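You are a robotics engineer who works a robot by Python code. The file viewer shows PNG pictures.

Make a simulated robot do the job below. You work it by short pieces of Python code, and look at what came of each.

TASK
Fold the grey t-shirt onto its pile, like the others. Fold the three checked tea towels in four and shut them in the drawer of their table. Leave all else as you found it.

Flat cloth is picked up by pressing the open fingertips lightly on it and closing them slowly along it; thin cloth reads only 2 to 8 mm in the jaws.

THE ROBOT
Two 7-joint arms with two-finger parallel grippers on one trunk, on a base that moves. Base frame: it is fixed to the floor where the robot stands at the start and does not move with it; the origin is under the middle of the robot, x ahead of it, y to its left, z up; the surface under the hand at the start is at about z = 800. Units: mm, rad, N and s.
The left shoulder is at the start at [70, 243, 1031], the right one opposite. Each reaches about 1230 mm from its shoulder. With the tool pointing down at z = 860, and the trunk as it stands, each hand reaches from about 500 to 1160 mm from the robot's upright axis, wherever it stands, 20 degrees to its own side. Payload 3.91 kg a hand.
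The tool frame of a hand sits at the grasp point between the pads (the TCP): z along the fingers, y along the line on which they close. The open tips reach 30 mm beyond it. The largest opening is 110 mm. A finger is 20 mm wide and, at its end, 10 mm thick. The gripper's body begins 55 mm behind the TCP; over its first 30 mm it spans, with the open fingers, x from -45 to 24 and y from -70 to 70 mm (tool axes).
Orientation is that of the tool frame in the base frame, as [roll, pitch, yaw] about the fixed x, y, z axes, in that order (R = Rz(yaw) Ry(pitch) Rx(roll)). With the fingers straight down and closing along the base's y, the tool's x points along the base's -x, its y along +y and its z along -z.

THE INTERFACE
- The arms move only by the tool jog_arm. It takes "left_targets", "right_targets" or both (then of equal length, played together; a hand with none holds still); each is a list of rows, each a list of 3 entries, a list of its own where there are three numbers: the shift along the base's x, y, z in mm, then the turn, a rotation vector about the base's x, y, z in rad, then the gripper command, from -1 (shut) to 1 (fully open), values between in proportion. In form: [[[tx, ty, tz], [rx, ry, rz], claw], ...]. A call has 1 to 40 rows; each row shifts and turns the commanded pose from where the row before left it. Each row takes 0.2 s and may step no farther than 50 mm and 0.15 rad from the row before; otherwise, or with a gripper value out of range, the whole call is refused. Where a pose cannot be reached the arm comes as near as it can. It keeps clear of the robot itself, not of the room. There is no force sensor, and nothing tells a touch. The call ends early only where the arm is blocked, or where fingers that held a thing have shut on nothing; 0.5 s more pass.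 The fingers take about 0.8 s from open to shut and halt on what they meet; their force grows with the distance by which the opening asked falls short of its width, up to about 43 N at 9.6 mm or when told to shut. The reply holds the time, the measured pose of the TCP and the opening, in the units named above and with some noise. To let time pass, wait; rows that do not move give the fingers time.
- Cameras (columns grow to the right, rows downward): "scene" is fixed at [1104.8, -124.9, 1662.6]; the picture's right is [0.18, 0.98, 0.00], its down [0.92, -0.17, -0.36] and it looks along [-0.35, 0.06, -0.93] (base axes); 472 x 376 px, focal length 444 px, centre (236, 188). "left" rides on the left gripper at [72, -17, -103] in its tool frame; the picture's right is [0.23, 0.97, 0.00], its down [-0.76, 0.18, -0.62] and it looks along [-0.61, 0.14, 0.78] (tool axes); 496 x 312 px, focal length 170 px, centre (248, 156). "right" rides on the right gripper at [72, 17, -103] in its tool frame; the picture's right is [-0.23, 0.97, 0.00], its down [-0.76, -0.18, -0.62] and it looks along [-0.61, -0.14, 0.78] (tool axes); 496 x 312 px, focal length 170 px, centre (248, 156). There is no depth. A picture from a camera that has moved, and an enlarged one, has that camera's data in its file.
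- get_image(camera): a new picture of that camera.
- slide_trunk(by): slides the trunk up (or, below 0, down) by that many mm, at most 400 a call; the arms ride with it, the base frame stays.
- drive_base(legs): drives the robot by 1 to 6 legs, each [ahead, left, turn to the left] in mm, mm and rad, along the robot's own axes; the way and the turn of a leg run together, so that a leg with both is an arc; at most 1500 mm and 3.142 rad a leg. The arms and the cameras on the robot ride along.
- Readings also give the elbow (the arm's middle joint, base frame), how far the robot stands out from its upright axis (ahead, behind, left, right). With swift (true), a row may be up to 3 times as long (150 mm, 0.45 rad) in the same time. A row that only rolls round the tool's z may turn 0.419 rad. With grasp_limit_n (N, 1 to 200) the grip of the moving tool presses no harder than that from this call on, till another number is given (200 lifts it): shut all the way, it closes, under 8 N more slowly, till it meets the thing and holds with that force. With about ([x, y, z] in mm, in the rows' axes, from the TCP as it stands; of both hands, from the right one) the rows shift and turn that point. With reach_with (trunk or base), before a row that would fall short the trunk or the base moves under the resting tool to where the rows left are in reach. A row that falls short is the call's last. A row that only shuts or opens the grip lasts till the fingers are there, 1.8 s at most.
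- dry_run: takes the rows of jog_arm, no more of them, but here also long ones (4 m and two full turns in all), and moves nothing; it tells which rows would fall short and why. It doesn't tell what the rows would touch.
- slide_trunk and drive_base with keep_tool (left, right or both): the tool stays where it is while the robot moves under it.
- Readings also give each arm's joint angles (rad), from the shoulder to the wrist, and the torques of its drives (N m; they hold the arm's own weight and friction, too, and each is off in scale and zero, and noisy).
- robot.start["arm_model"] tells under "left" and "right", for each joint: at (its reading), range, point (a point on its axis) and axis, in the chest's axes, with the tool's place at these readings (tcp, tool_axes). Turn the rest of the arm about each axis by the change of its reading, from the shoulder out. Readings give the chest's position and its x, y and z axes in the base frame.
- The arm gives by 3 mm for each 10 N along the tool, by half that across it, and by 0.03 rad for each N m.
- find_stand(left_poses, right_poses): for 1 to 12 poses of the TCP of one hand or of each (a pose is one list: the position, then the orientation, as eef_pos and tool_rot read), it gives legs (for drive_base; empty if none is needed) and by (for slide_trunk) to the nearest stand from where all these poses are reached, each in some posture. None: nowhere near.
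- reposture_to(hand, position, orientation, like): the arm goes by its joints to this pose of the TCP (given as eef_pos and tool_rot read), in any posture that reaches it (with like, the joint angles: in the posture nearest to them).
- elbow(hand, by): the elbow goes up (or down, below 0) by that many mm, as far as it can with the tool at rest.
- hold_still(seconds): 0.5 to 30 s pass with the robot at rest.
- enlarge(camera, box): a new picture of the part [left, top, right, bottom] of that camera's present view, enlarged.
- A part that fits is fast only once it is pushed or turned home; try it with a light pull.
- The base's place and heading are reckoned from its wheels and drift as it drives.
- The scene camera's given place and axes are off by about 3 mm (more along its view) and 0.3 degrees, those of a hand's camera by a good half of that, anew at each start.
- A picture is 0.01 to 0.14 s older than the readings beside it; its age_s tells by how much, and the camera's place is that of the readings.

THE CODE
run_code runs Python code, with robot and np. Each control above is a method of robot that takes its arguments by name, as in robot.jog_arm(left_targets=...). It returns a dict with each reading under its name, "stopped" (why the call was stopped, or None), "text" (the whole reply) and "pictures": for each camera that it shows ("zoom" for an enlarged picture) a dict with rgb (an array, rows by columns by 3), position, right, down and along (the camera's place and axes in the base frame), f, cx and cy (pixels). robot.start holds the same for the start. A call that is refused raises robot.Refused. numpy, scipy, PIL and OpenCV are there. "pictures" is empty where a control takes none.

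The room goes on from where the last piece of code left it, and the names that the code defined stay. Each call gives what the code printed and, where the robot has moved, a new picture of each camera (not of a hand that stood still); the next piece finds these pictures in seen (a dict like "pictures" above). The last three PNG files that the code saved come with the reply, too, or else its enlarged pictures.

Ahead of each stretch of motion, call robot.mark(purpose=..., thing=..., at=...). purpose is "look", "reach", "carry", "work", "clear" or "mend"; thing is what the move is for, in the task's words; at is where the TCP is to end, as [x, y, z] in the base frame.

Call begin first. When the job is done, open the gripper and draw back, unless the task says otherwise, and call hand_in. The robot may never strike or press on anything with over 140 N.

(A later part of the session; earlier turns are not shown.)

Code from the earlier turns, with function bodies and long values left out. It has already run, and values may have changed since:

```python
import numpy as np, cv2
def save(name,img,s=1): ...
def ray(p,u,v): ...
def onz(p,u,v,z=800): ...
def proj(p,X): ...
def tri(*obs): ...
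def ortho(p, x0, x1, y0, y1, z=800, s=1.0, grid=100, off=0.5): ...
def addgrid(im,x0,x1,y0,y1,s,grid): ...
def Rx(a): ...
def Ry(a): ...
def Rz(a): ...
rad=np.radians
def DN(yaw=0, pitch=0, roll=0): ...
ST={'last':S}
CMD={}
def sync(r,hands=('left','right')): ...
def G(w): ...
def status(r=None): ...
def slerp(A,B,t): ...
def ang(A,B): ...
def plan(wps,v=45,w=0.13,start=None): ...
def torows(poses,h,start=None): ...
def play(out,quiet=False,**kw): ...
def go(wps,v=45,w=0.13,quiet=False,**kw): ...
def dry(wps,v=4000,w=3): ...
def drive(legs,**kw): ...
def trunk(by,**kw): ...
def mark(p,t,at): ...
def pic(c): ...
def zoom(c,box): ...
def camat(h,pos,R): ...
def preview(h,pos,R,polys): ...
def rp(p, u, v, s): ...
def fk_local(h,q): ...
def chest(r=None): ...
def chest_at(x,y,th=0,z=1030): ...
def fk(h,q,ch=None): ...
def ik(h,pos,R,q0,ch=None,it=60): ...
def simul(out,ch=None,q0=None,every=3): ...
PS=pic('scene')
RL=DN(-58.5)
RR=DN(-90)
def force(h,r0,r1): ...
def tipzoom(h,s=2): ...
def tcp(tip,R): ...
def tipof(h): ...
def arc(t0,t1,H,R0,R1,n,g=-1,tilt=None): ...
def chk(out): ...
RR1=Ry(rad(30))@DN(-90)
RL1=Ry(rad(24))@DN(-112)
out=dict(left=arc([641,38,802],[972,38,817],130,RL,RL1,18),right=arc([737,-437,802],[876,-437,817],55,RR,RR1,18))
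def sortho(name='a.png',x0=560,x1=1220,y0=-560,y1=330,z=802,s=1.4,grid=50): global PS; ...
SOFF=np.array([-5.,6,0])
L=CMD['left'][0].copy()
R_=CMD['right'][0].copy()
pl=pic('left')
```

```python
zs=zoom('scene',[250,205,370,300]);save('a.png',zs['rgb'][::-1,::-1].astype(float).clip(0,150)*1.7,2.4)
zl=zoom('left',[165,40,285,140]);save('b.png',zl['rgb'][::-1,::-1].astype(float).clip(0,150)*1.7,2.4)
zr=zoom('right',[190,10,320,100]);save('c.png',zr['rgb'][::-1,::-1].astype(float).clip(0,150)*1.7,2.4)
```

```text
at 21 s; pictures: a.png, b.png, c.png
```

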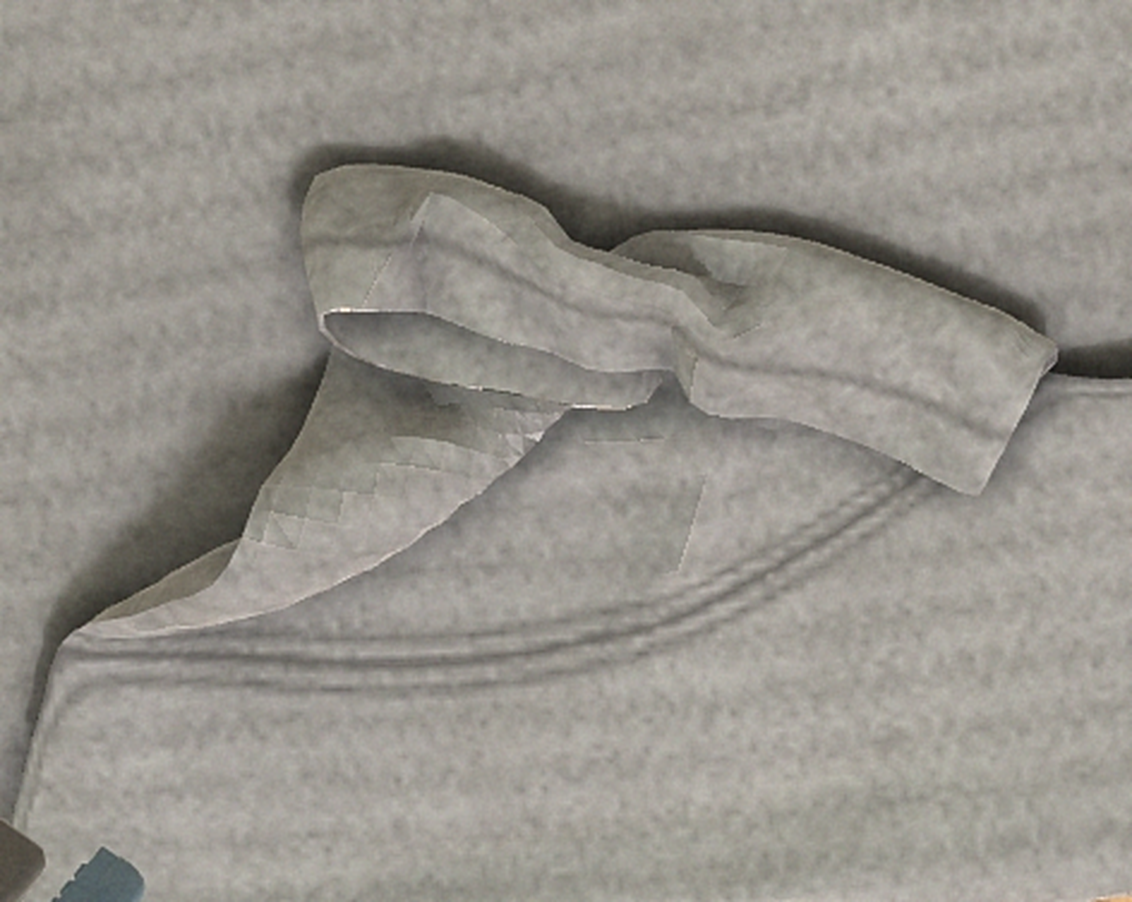

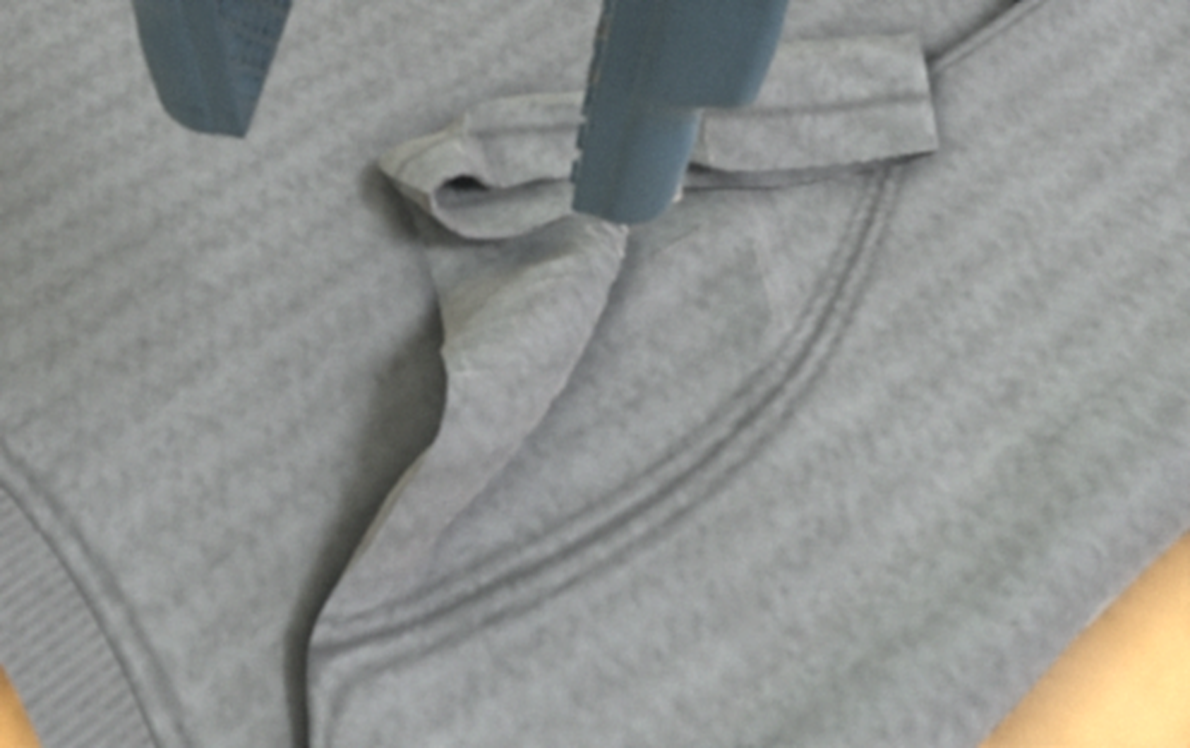

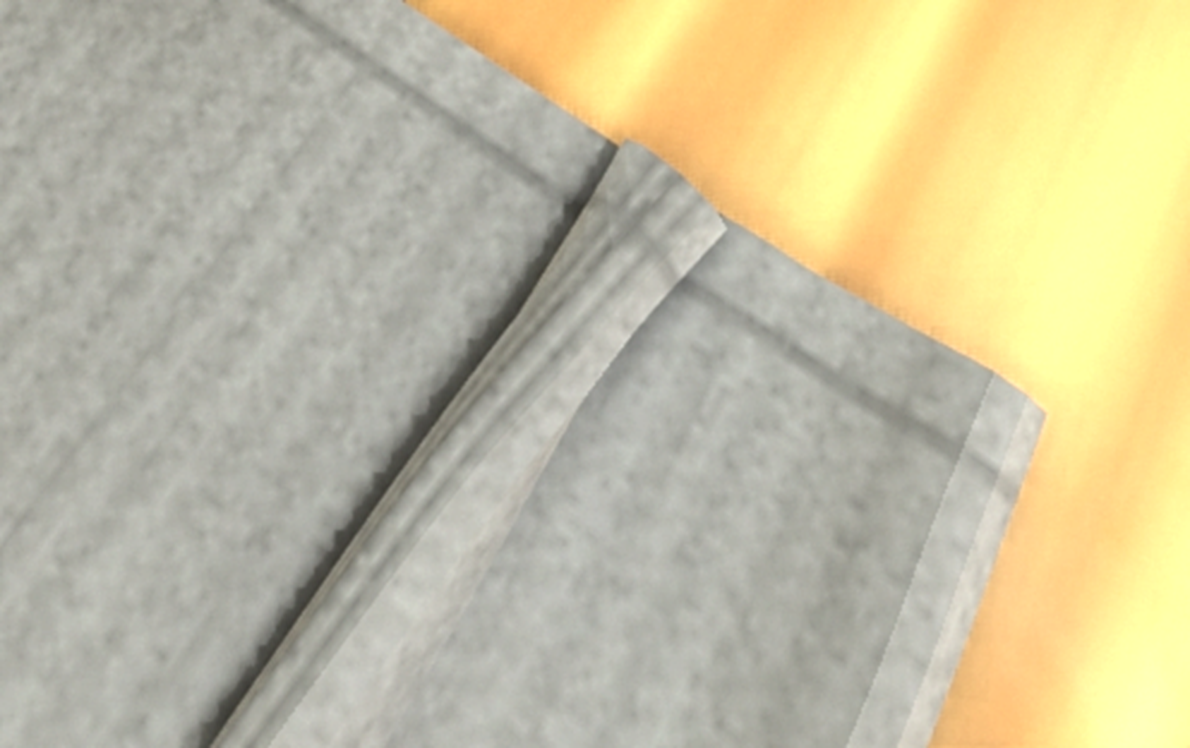

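```python
mark('reach','grey t-shirt',[1150,130,1020])
r=drive([[220,0,-0.005]])
pl=pic('left');pr=pic('right')
save('a.png',ortho(pl,1000,1400,-150,300,z=802,s=2,grid=50))
save('b.png',ortho(pr,1000,1400,-600,-250,z=802,s=2,grid=50))
```

```text
left [1155.3, 120.4, 1021.1] err [0. 0. 0.] rerr 0.000 w 36.0 elb [742.0, 411.0, 1136.0] q [ 1.81  0.64 -1.59  1.32  1.72 -1.72 -0.18]
right [1118.9, -458.8, 1023.0] err [0. 0. 0.] rerr 0.000 w 35.5 elb [672.0, -709.0, 1204.0] q [ 2.03  0.74 -1.93  1.41 -1.24  1.57 -1.75]
base [223.2, -119.0, -0.007] out [990.0, 270.0, 620.0, 680.0] chest [234.9, -121.6, 1029.8] t 24.3 stopped: None
at 24 s; pictures: scene, right, left, a.png, b.png
```

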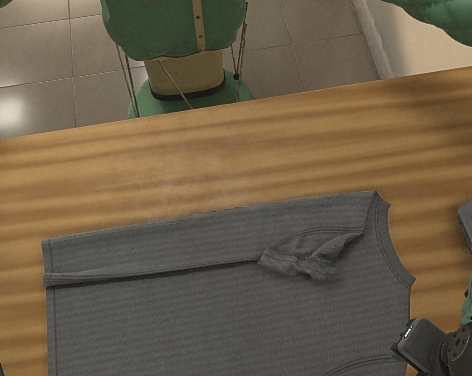

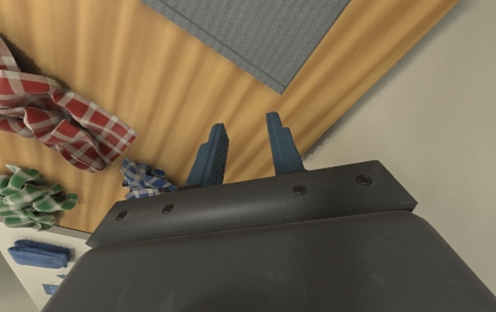

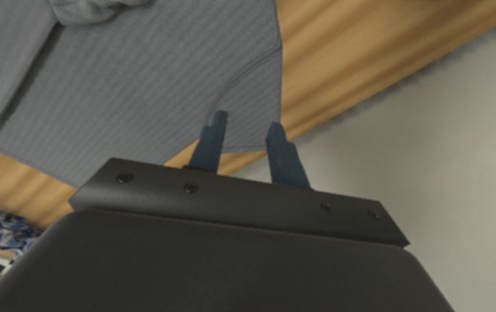

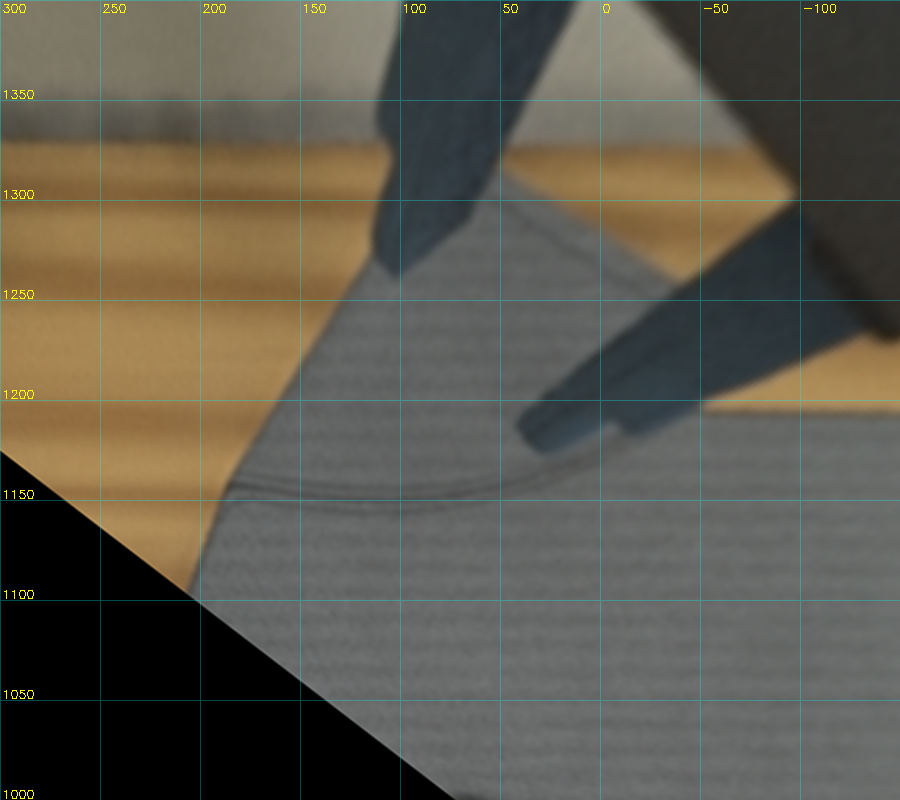

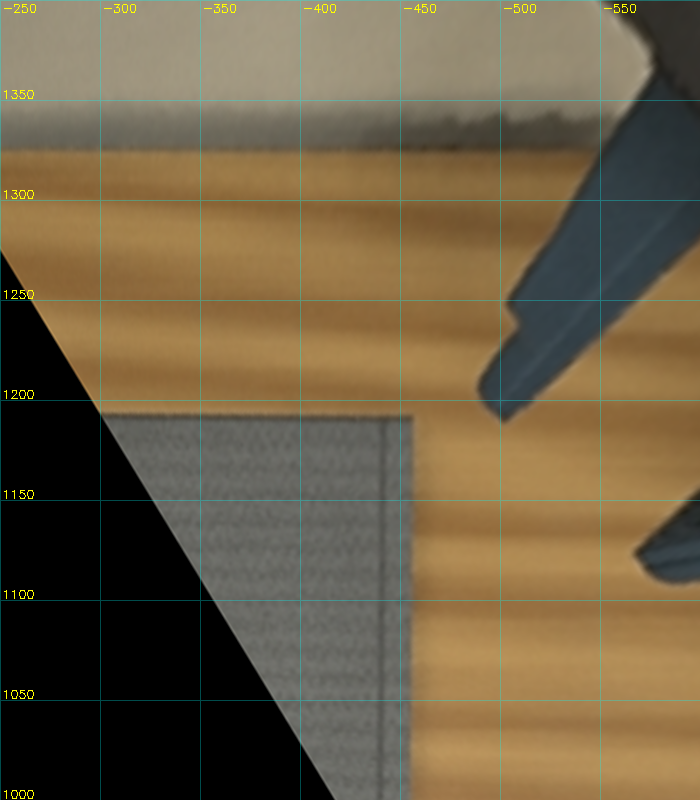

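```python
Rs=DN(-22,-10)
wp=[dict(left=(tcp([890,52,850],Rs),Rs,56),right=([1172,-440,880],DN(-90),30)),
    dict(left=(tcp([893,51,807],Rs),),v=25)]
mark('reach','grey t-shirt',tcp([893,51,807],Rs))
go(wp,quiet=True)
mark('work','grey t-shirt',tcp([1035,-3,807],Rs))
r=go([dict(left=(tcp([1035,-3,807],Rs),),v=18),dict(left=(tcp([1070,-5,850],Rs),),v=35),dict(left=([1190,60,930],DN(-30,20),30))])
zs=zoom('scene',[240,205,380,320]);save('a.png',zs['rgb'][::-1,::-1].astype(float).clip(0,150)*1.7,2.4)
```

```text
left [1189.7, 60.7, 930.2] err [-0.3  0.7  0.2] rerr 0.004 w 30.6 elb [744.0, 422.0, 1083.0] q [ 1.69  0.66 -1.59  1.44  1.56 -1.29  0.28]
right [1172.5, -439.3, 879.6] err [ 0.5  0.7 -0.4] rerr 0.003 w 29.6 elb [722.0, -668.0, 1157.0] q [ 1.89  0.65 -2.03  1.3  -1.26  1.39 -1.02]
base [223.0, -119.0, -0.007] out [1010.0, 270.0, 630.0, 640.0] chest [235.3, -121.4, 1030.0] t 31.1 stopped: None
at 31 s; pictures: scene, right, left, a.png
```

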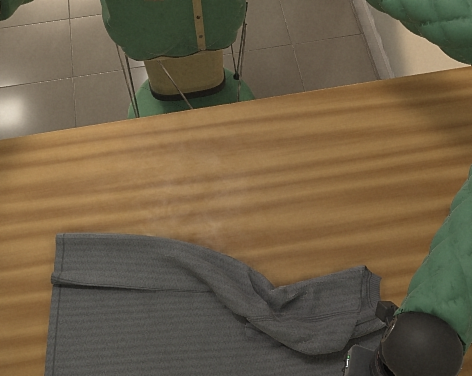

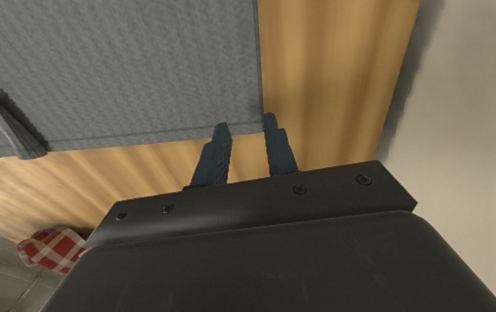

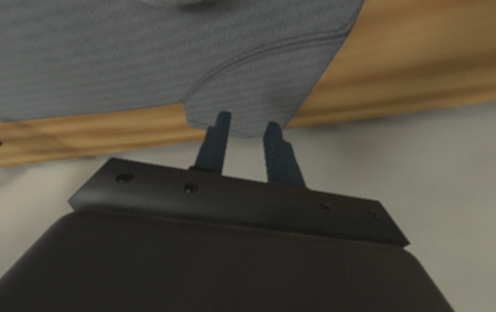

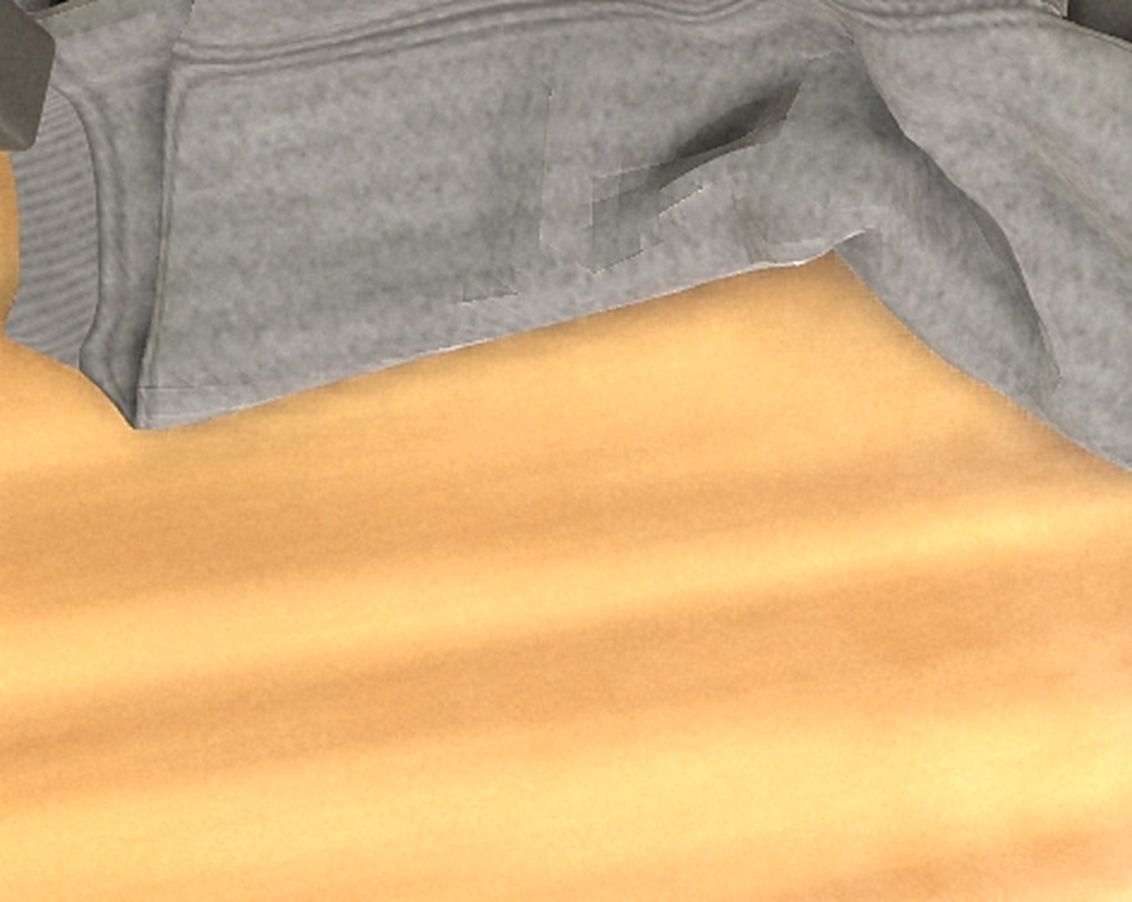

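```python
sortho()
zs=zoom('scene',[130,220,400,376]);save('b.png',zs['rgb'][::-1,::-1].astype(float).clip(0,150)*1.7,2.4)
pl=pic('left');save('c.png',ortho(pl,1000,1400,-200,300,z=802,s=2,grid=50))
```

```text
at 31 s; pictures: a.png, b.png, c.png
```

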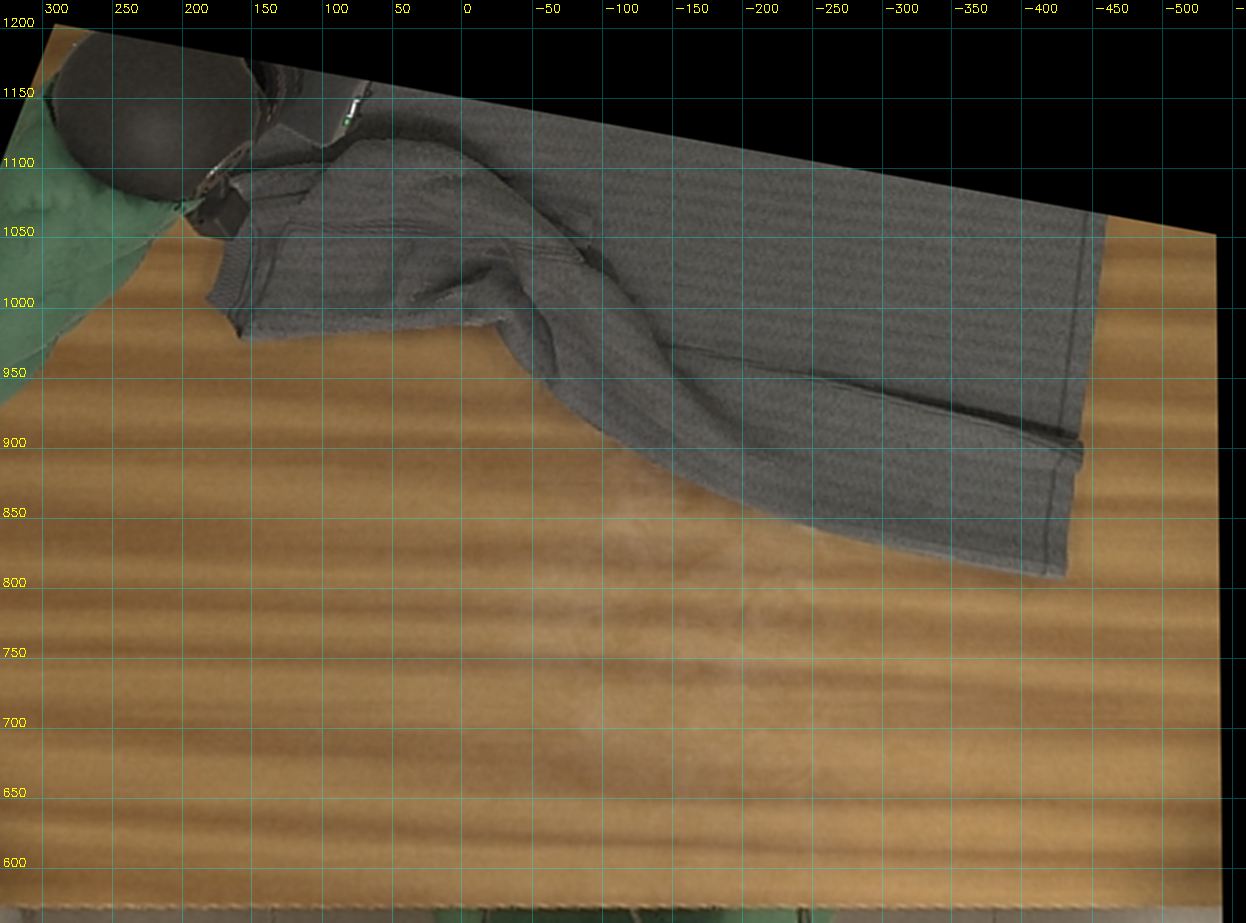

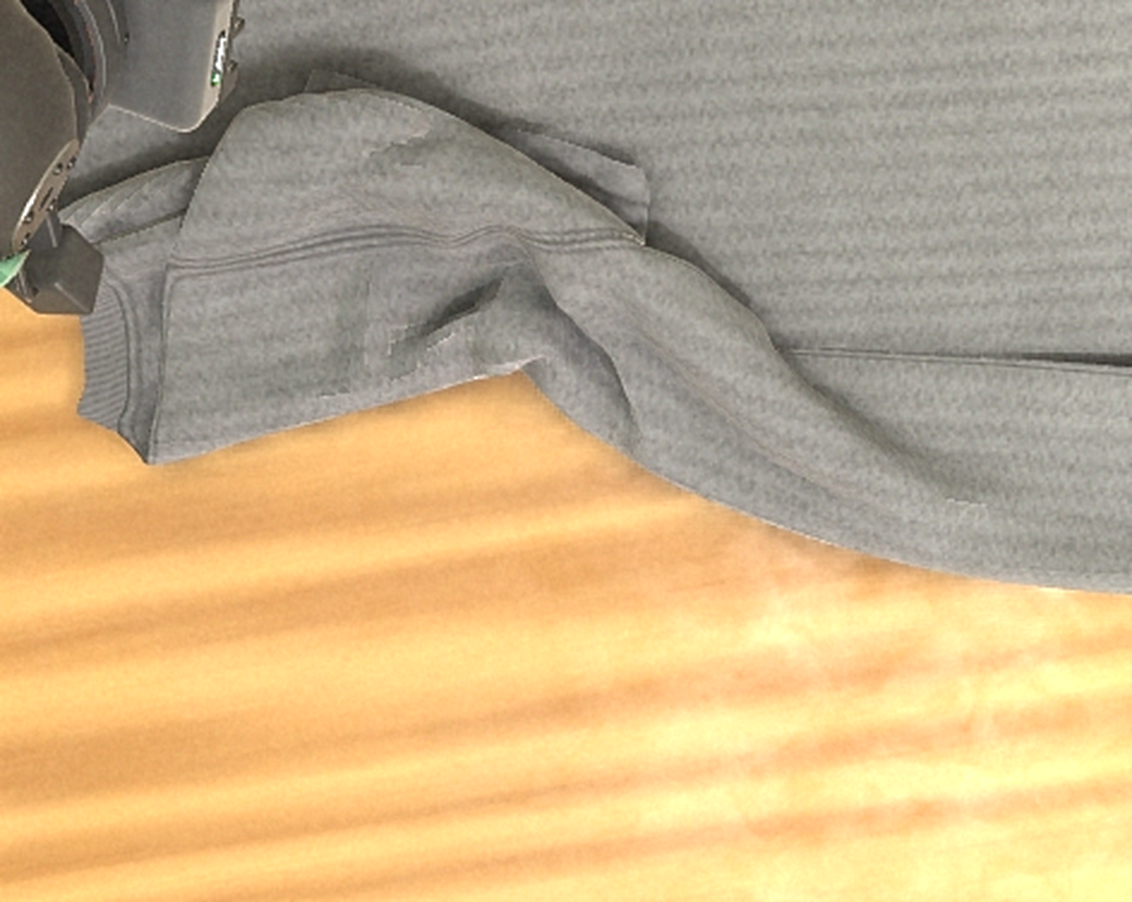

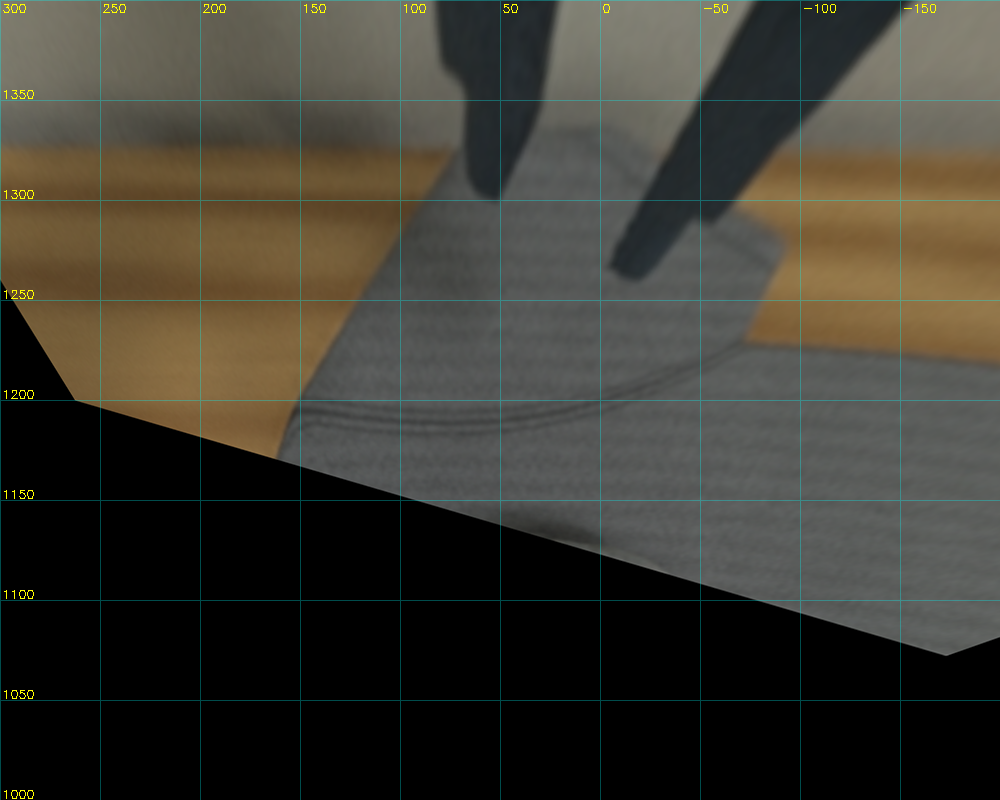

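```python
mark('mend','grey t-shirt',[1012,138,832])
wp=[dict(left=([1012,138,885],DN(-86),30),right=([842,-418,880],DN(-97),30)),dict(left=([1012,138,840],),right=([842,-418,840],),v=25)]
r0=go(wp,quiet=True)
r1=go([dict(left=([1012,138,831.5],),right=([842,-418,831.5],),v=5)])
for h in ('left','right'): print(h,force(h,r0,r1))
wp=[dict(left=([860,196,831.5],DN(-90)),right=([835,-421,831.5],DN(-93))),dict(left=([740,183,831.5],),right=([725,-440,831.5],DN(-90)))]
out=plan(wp,v=18);simul(out,every=0);dry(out)
save('a.png',np.hstack([tipzoom('left'),tipzoom('right')]),1.4)
```

```text
left [1012.2, 138.9, 834.9] err [0.2 0.9 3.4] rerr 0.001 w 30.4 elb [670.0, 512.0, 1056.0] q [ 1.65  0.88 -1.67  1.79  1.61 -1.51 -0.59]
right [843.2, -417.0, 834.9] err [1.2 1.  3.4] rerr 0.002 w 29.6 elb [562.0, -819.0, 1149.0] q [ 2.05  1.04 -2.13  2.18 -1.47  1.32 -0.4 ]
base [223.0, -119.0, -0.007] out [840.0, 270.0, 720.0, 790.0] chest [231.6, -121.5, 1029.7] t 35.0 stopped: None
left [-0.4  0.2  6.3]
right [-0.3 -1.1  5.6]
left worst 0.001 elbow min [ 500.  517. 1045.] max [ 664.  622. 1052.]
right worst 0.001 elbow min [ 479. -865. 1117.] max [ 565. -816. 1147.]
every row is in reach
at 35 s; pictures: scene, right, left, a.png
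```

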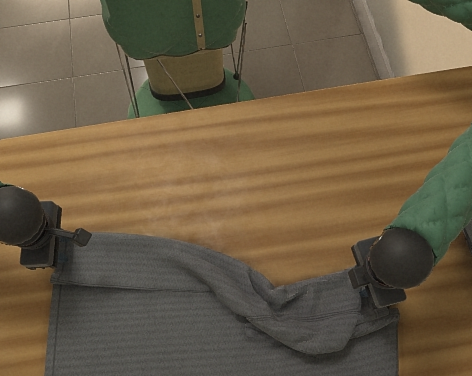

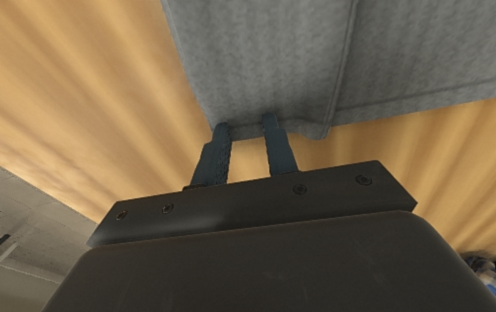

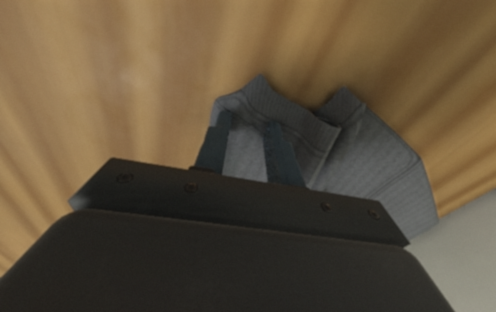

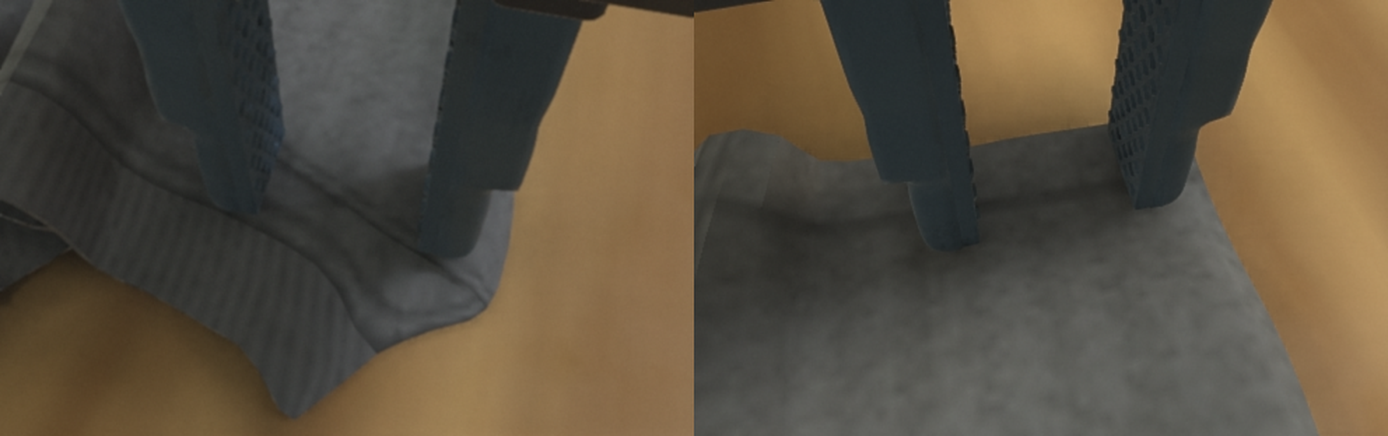

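```python
mark('mend','grey t-shirt',[770,183,832])
r=go([dict(left=([860,194,831.5],DN(-90)),right=([835,-421,831.5],DN(-93))),dict(left=([775,184,831.5],),right=([760,-438,831.5],DN(-90)))],v=18)
sortho()
```

```text
left [776.9, 185.1, 834.0] err [1.9 1.1 2.5] rerr 0.004 w 30.2 elb [516.0, 616.0, 1045.0] q [ 1.65  1.23 -1.67  2.33  1.57 -1.53 -0.46]
right [761.8, -435.9, 834.7] err [1.8 2.1 3.2] rerr 0.006 w 29.6 elb [500.0, -855.0, 1128.0] q [ 2.09  1.18 -2.16  2.35 -1.52  1.36 -0.46]
base [223.0, -119.0, -0.007] out [610.0, 270.0, 820.0, 820.0] chest [229.5, -121.0, 1030.0] t 38.3 stopped: None
at 38 s; pictures: scene, right, left, a.png
```

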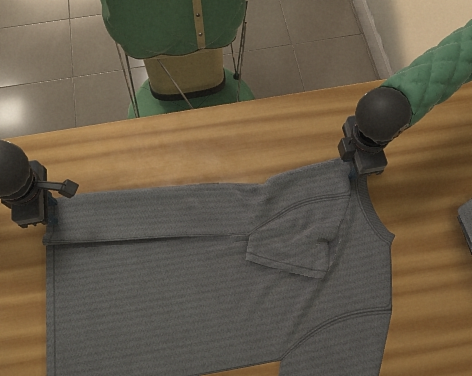

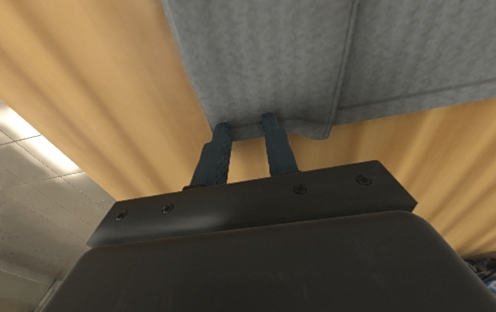

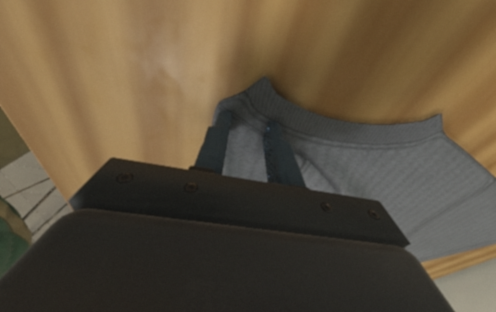

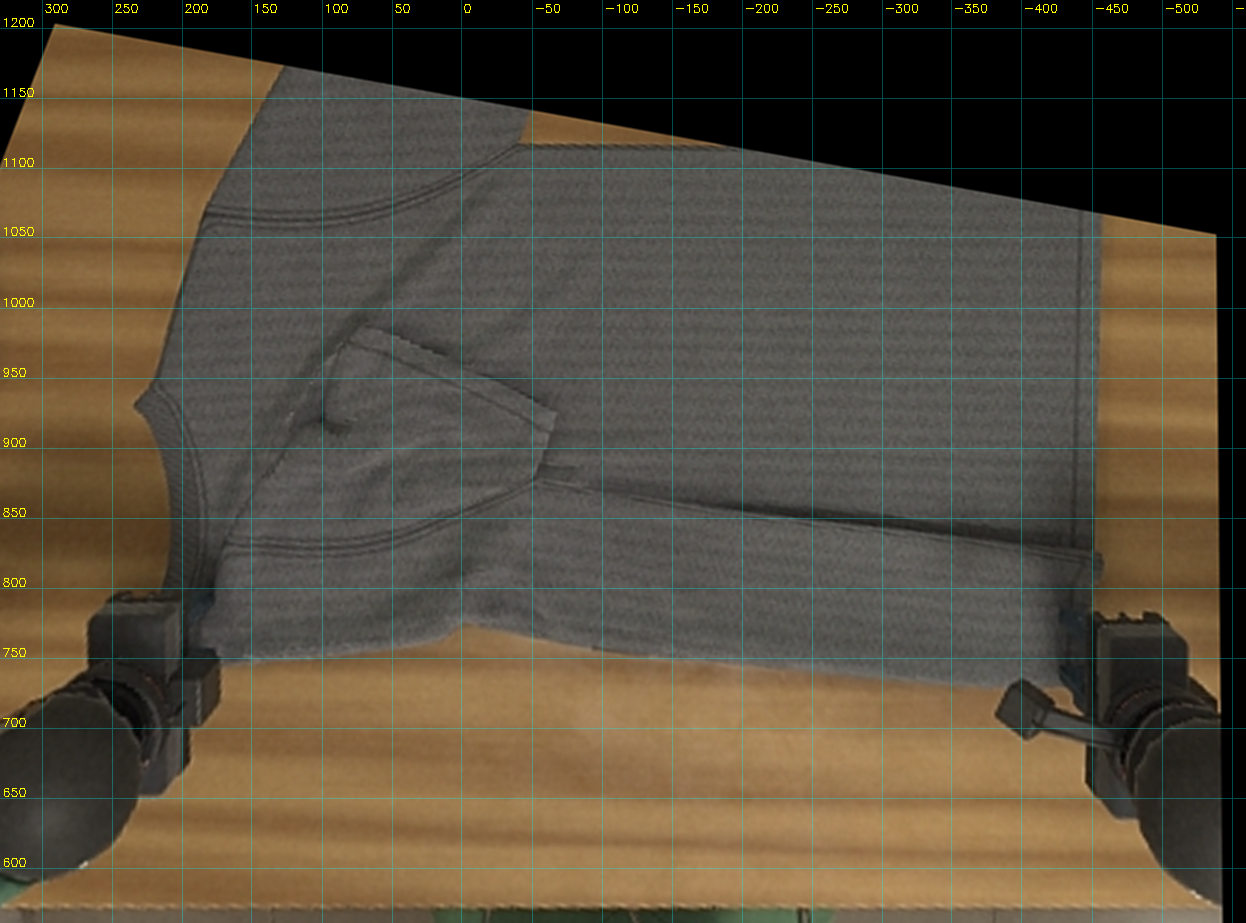

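```python
mark('mend','grey t-shirt',[764,194,832])
r=go([dict(left=([764,194,831.5],DN(-91)),right=([756,-444,831.5],),n=4)])
sortho()
```

```text
left [765.0, 194.3, 834.0] err [1.  0.3 2.5] rerr 0.008 w 30.2 elb [499.0, 623.0, 1043.0] q [ 1.65  1.26 -1.66  2.35  1.57 -1.53 -0.48]
right [758.0, -441.7, 834.6] err [2.  2.3 3.1] rerr 0.006 w 29.6 elb [492.0, -859.0, 1123.0] q [ 2.09  1.2  -2.16  2.36 -1.52  1.37 -0.48]
base [223.0, -119.0, -0.007] out [600.0, 270.0, 830.0, 820.0] chest [229.5, -120.8, 1030.0] t 39.5 stopped: None
at 39 s; pictures: scene, right, left, a.png
```

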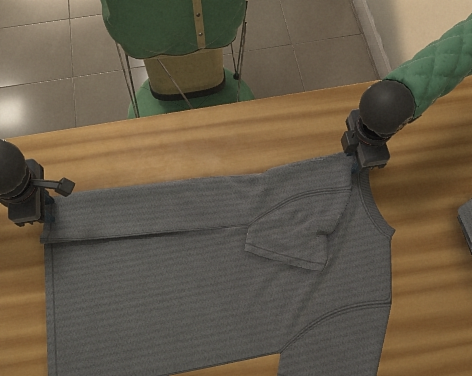

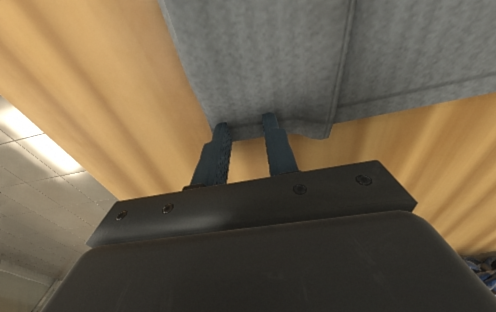

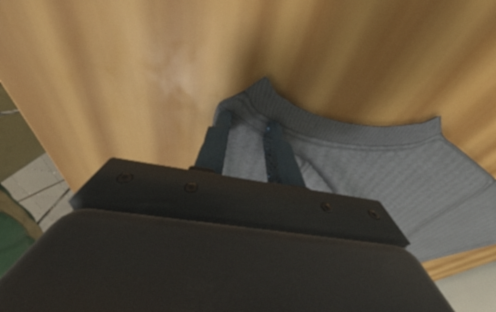

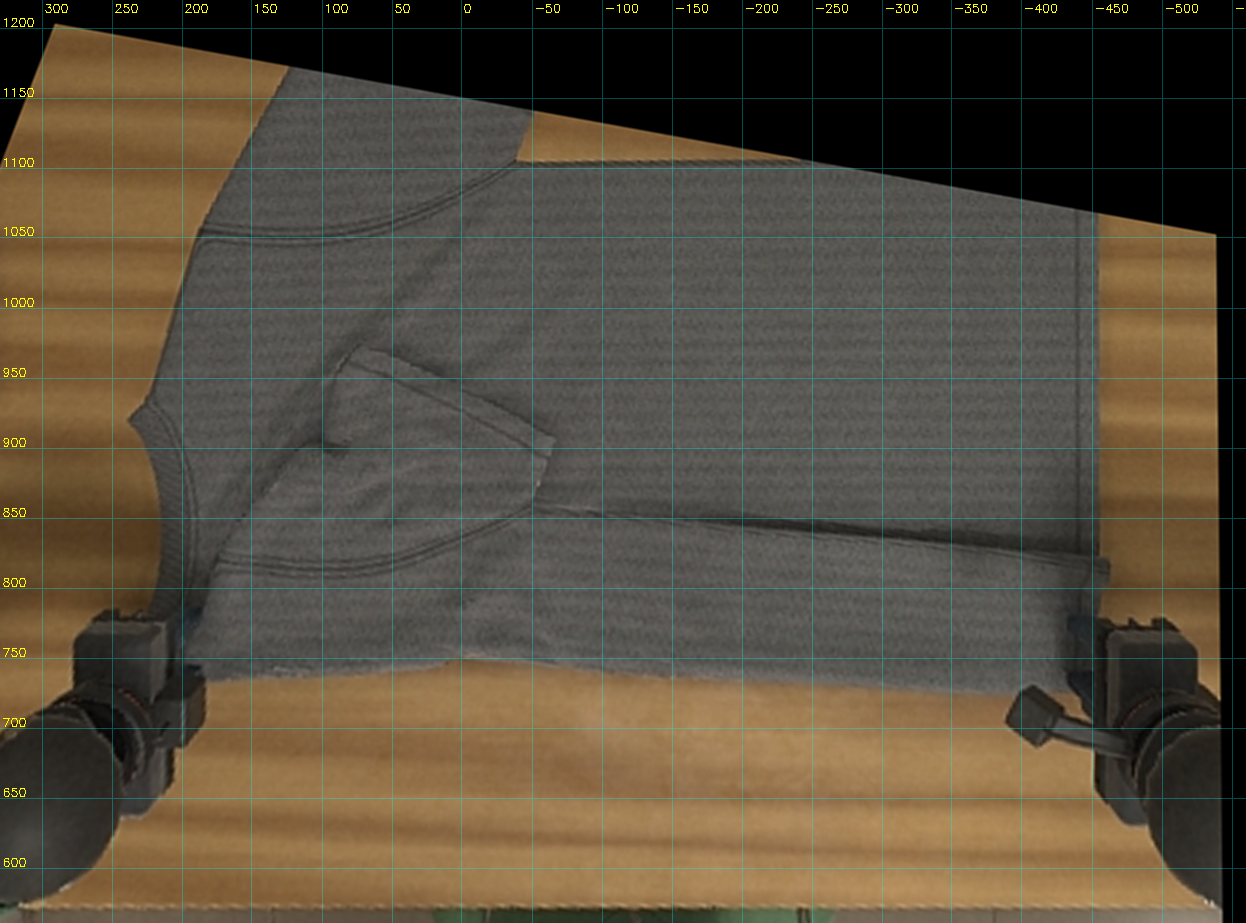

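```python
mark('mend','grey t-shirt',[764,199,832])
r=go([dict(left=([764,199,831.5],),right=([756,-449,831.5],),n=3)],quiet=True)
mark('reach','grey t-shirt',[1180,40,900])
r=go([dict(left=([768,197,870],),right=([760,-447,870],),v=20),dict(left=([900,150,930],DN(-100)),right=([880,-447,920],)),dict(left=([1180,45,900],DN(-118),30),right=([1085,-442,885],))])
sortho()
pl=pic('left');pr=pic('right')
save('b.png',ortho(pl,1050,1300,-130,200,z=802,s=3,grid=20))
save('c.png',ortho(pr,980,1180,-540,-340,z=802,s=3.5,grid=20))
```

```text
left [1181.0, 46.1, 899.0] err [ 1.   1.1 -1. ] rerr 0.006 w 30.6 elb [779.0, 360.0, 1082.0] q [ 1.68  0.53 -1.62  1.28  1.65 -1.6  -1.31]
right [1086.5, -441.1, 884.0] err [ 1.5  0.9 -1. ] rerr 0.005 w 29.6 elb [671.0, -724.0, 1173.0] q [ 1.97  0.78 -2.06  1.57 -1.29  1.36 -0.88]
base [223.1, -119.0, -0.007] out [1020.0, 270.0, 570.0, 700.0] chest [235.2, -122.1, 1030.0] t 44.1 stopped: None
at 44 s; pictures: scene, right, left, a.png, b.png, c.png
```

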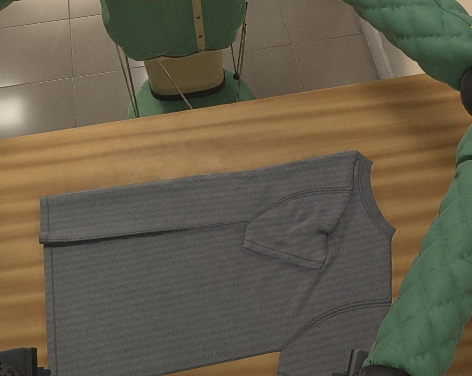

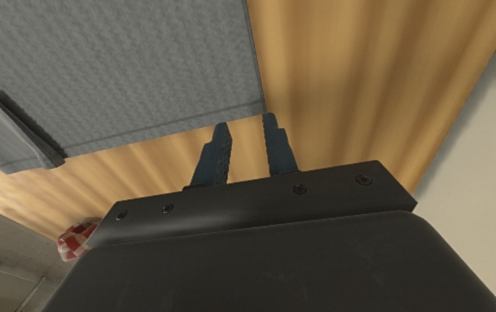

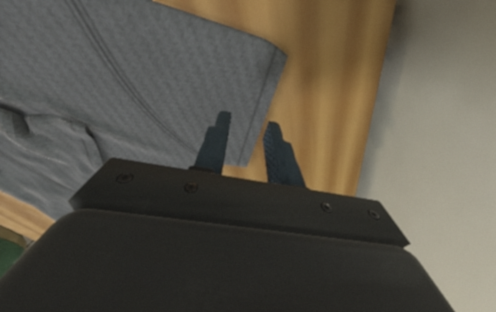

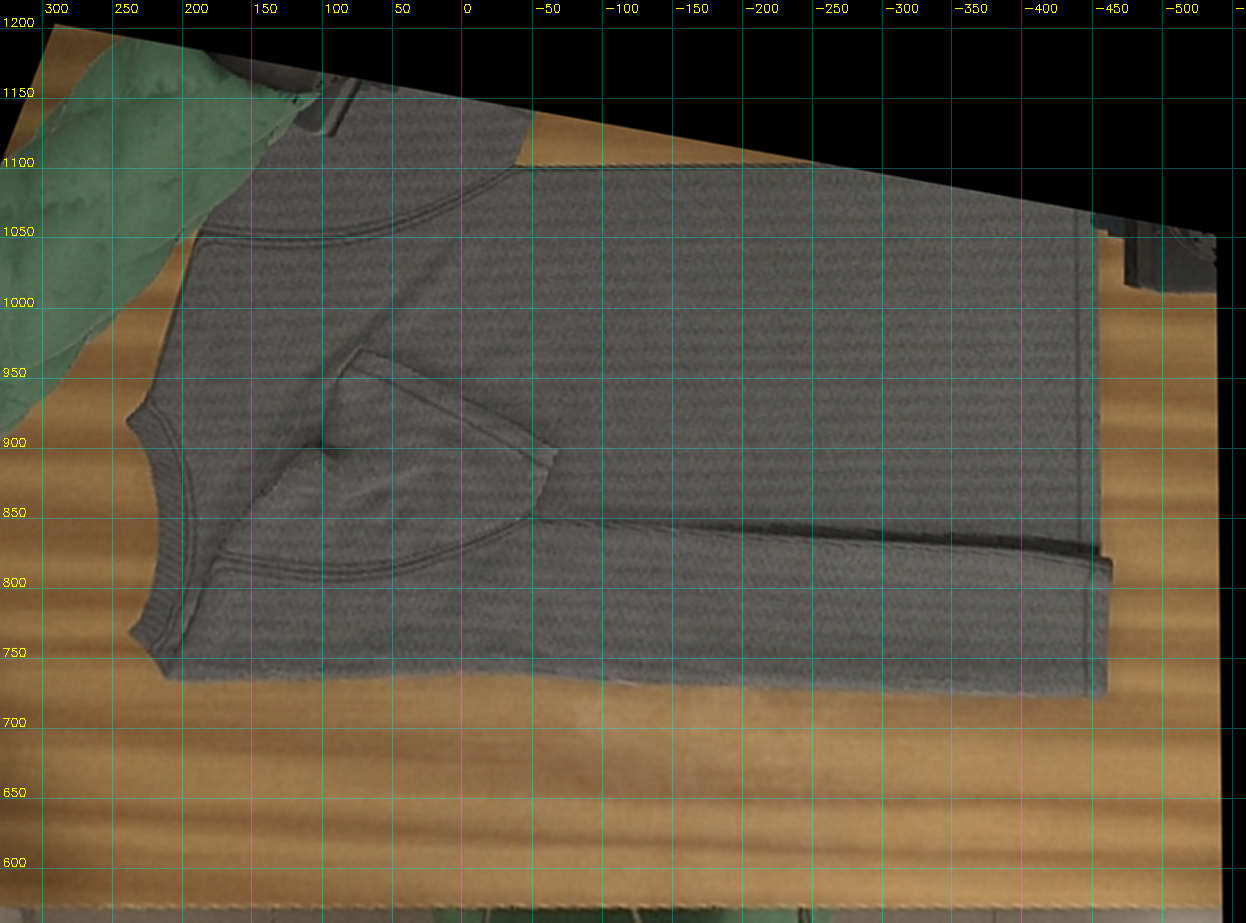

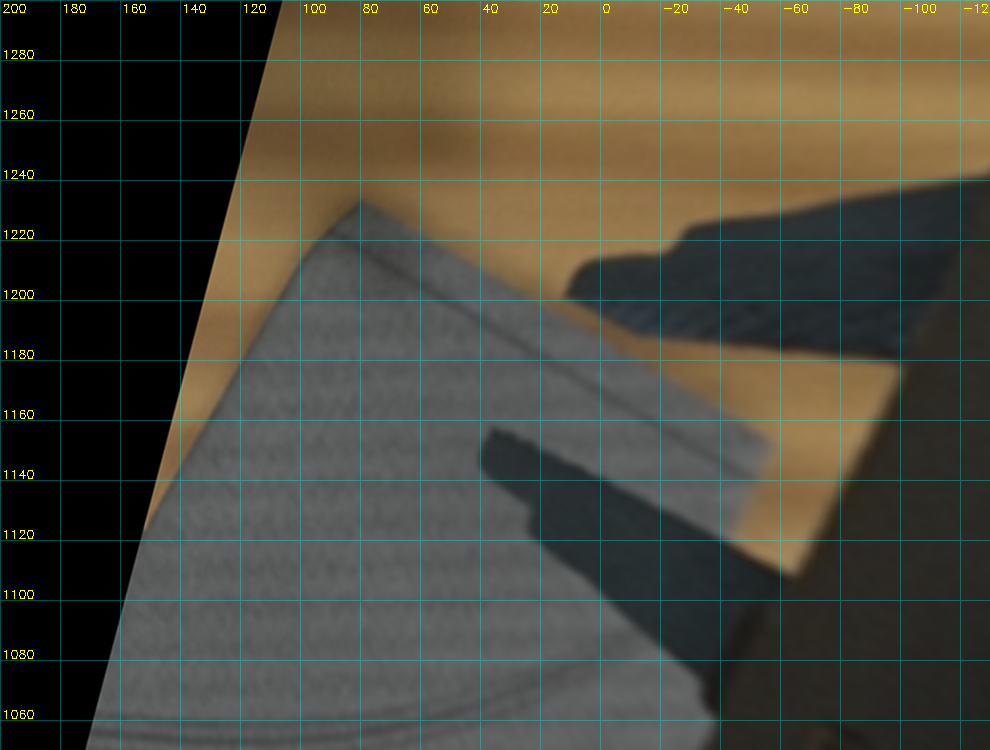

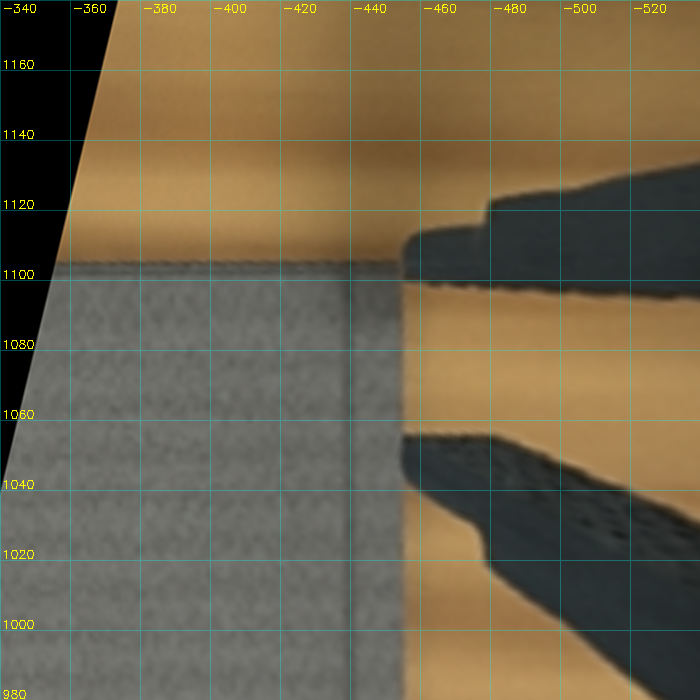

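```python
def pinch(spec,zc=829.5,close_n=6,report=True):
    """spec: hand -> (centre xy, R, closing shift xy, z) ; hands are above already"""
    go([{h:([*s[0],(s[3] if len(s)>3 else zc)+9],s[1]) for h,s in spec.items()}|dict(v=28)],quiet=True);r0=ST['last']
    r1=go([{h:([*s[0],(s[3] if len(s)>3 else zc)],) for h,s in spec.items()}|dict(v=5)],quiet=True)
    for h in spec: print(h,'touch z',r1[h+'_eef_pos'][2],'F',force(h,r0,r1))
    r=go([{h:([*(np.array(s[0])+s[2]),(s[3] if len(s)>3 else zc)],None,0) for h,s in spec.items()}|dict(n=close_n),{h:() for h in spec}|dict(n=2)])
    return r
mark('reach','grey t-shirt',[1181,55,830])
r=pinch(dict(left=([1191,48],DN(-120),[-10,6]),right=([1084,-441],DN(-90),[-11,0])))
save('a.png',np.hstack([tipzoom('left'),tipzoom('right')]),1.4)
RL1=Ry(rad(-35))@DN(-68);RR1=Ry(rad(-35))@DN(-90)
out=dict(left=arc([1181,54,802],[848,54,822],130,DN(-120),RL1,18),right=arc([1073,-441,802],[936,-441,816],55,DN(-90),RR1,18))
chk(out);simul(out,every=0);dry(out)
```

```text
left touch z 832.0 F [-1.   0.2  5.2]
right touch z 832.0 F [ 2.4 -0.9  4.8]
left [1181.9, 54.0, 832.1] err [0.9 0.  2.6] rerr 0.003 w 3.4 elb [779.0, 366.0, 1049.0] q [ 1.61  0.55 -1.64  1.28  1.61 -1.52 -1.35]
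right [1074.8, -440.2, 832.1] err [1.8 0.8 2.6] rerr 0.004 w 0.0 elb [674.0, -728.0, 1154.0] q [ 1.92  0.79 -2.09  1.61 -1.33  1.3  -0.86]
base [223.0, -119.0, -0.007] out [1020.0, 270.0, 580.0, 700.0] chest [234.3, -122.0, 1030.6] t 48.6 stopped: None
left 18 max step 36.9 0.074
right 18 max step 15.9 0.042
left worst 0.001 elbow min [ 629.  364. 1040.] max [ 781.  547. 1103.]
right worst 0.001 elbow min [ 536. -839. 1127.] max [ 676. -728. 1172.]
every row is in reach
at 49 s; pictures: scene, right, left, a.png
```

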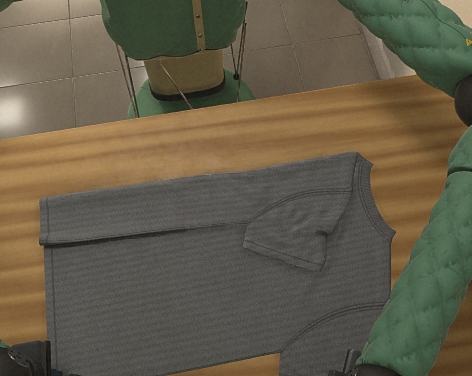

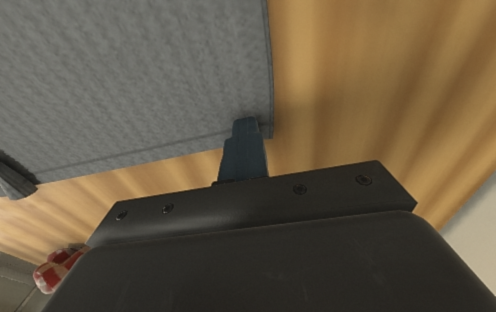

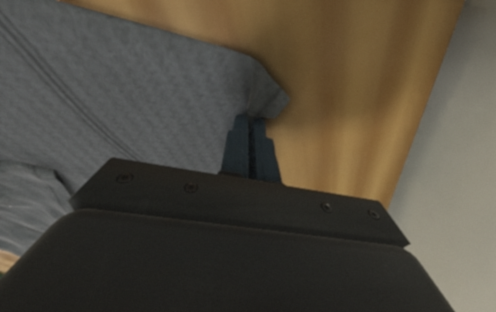

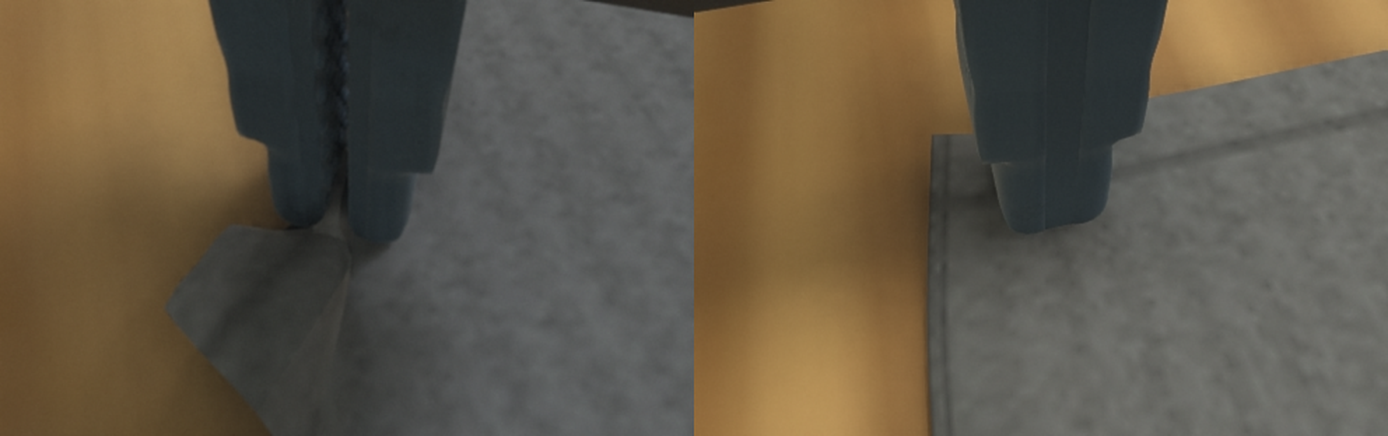

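```python
pr=pic('right')
print('edge',onz(pr,273,125,802).round(1),onz(pr,273,138,802).round(1))
mark('mend','grey t-shirt',[1062,-441,829])
go([dict(right=([1074,-441,840],),n=1),dict(right=([1074,-441,840],None,42),n=3)],quiet=True)
pr=pic('right');save('b.png',ortho(pr,1020,1140,-500,-380,z=802,s=5,grid=20))
```

```text
edge [1096.  -442.1  802. ] [1094.1 -455.4  802. ]
at 50 s; pictures: scene, right, b.png
```

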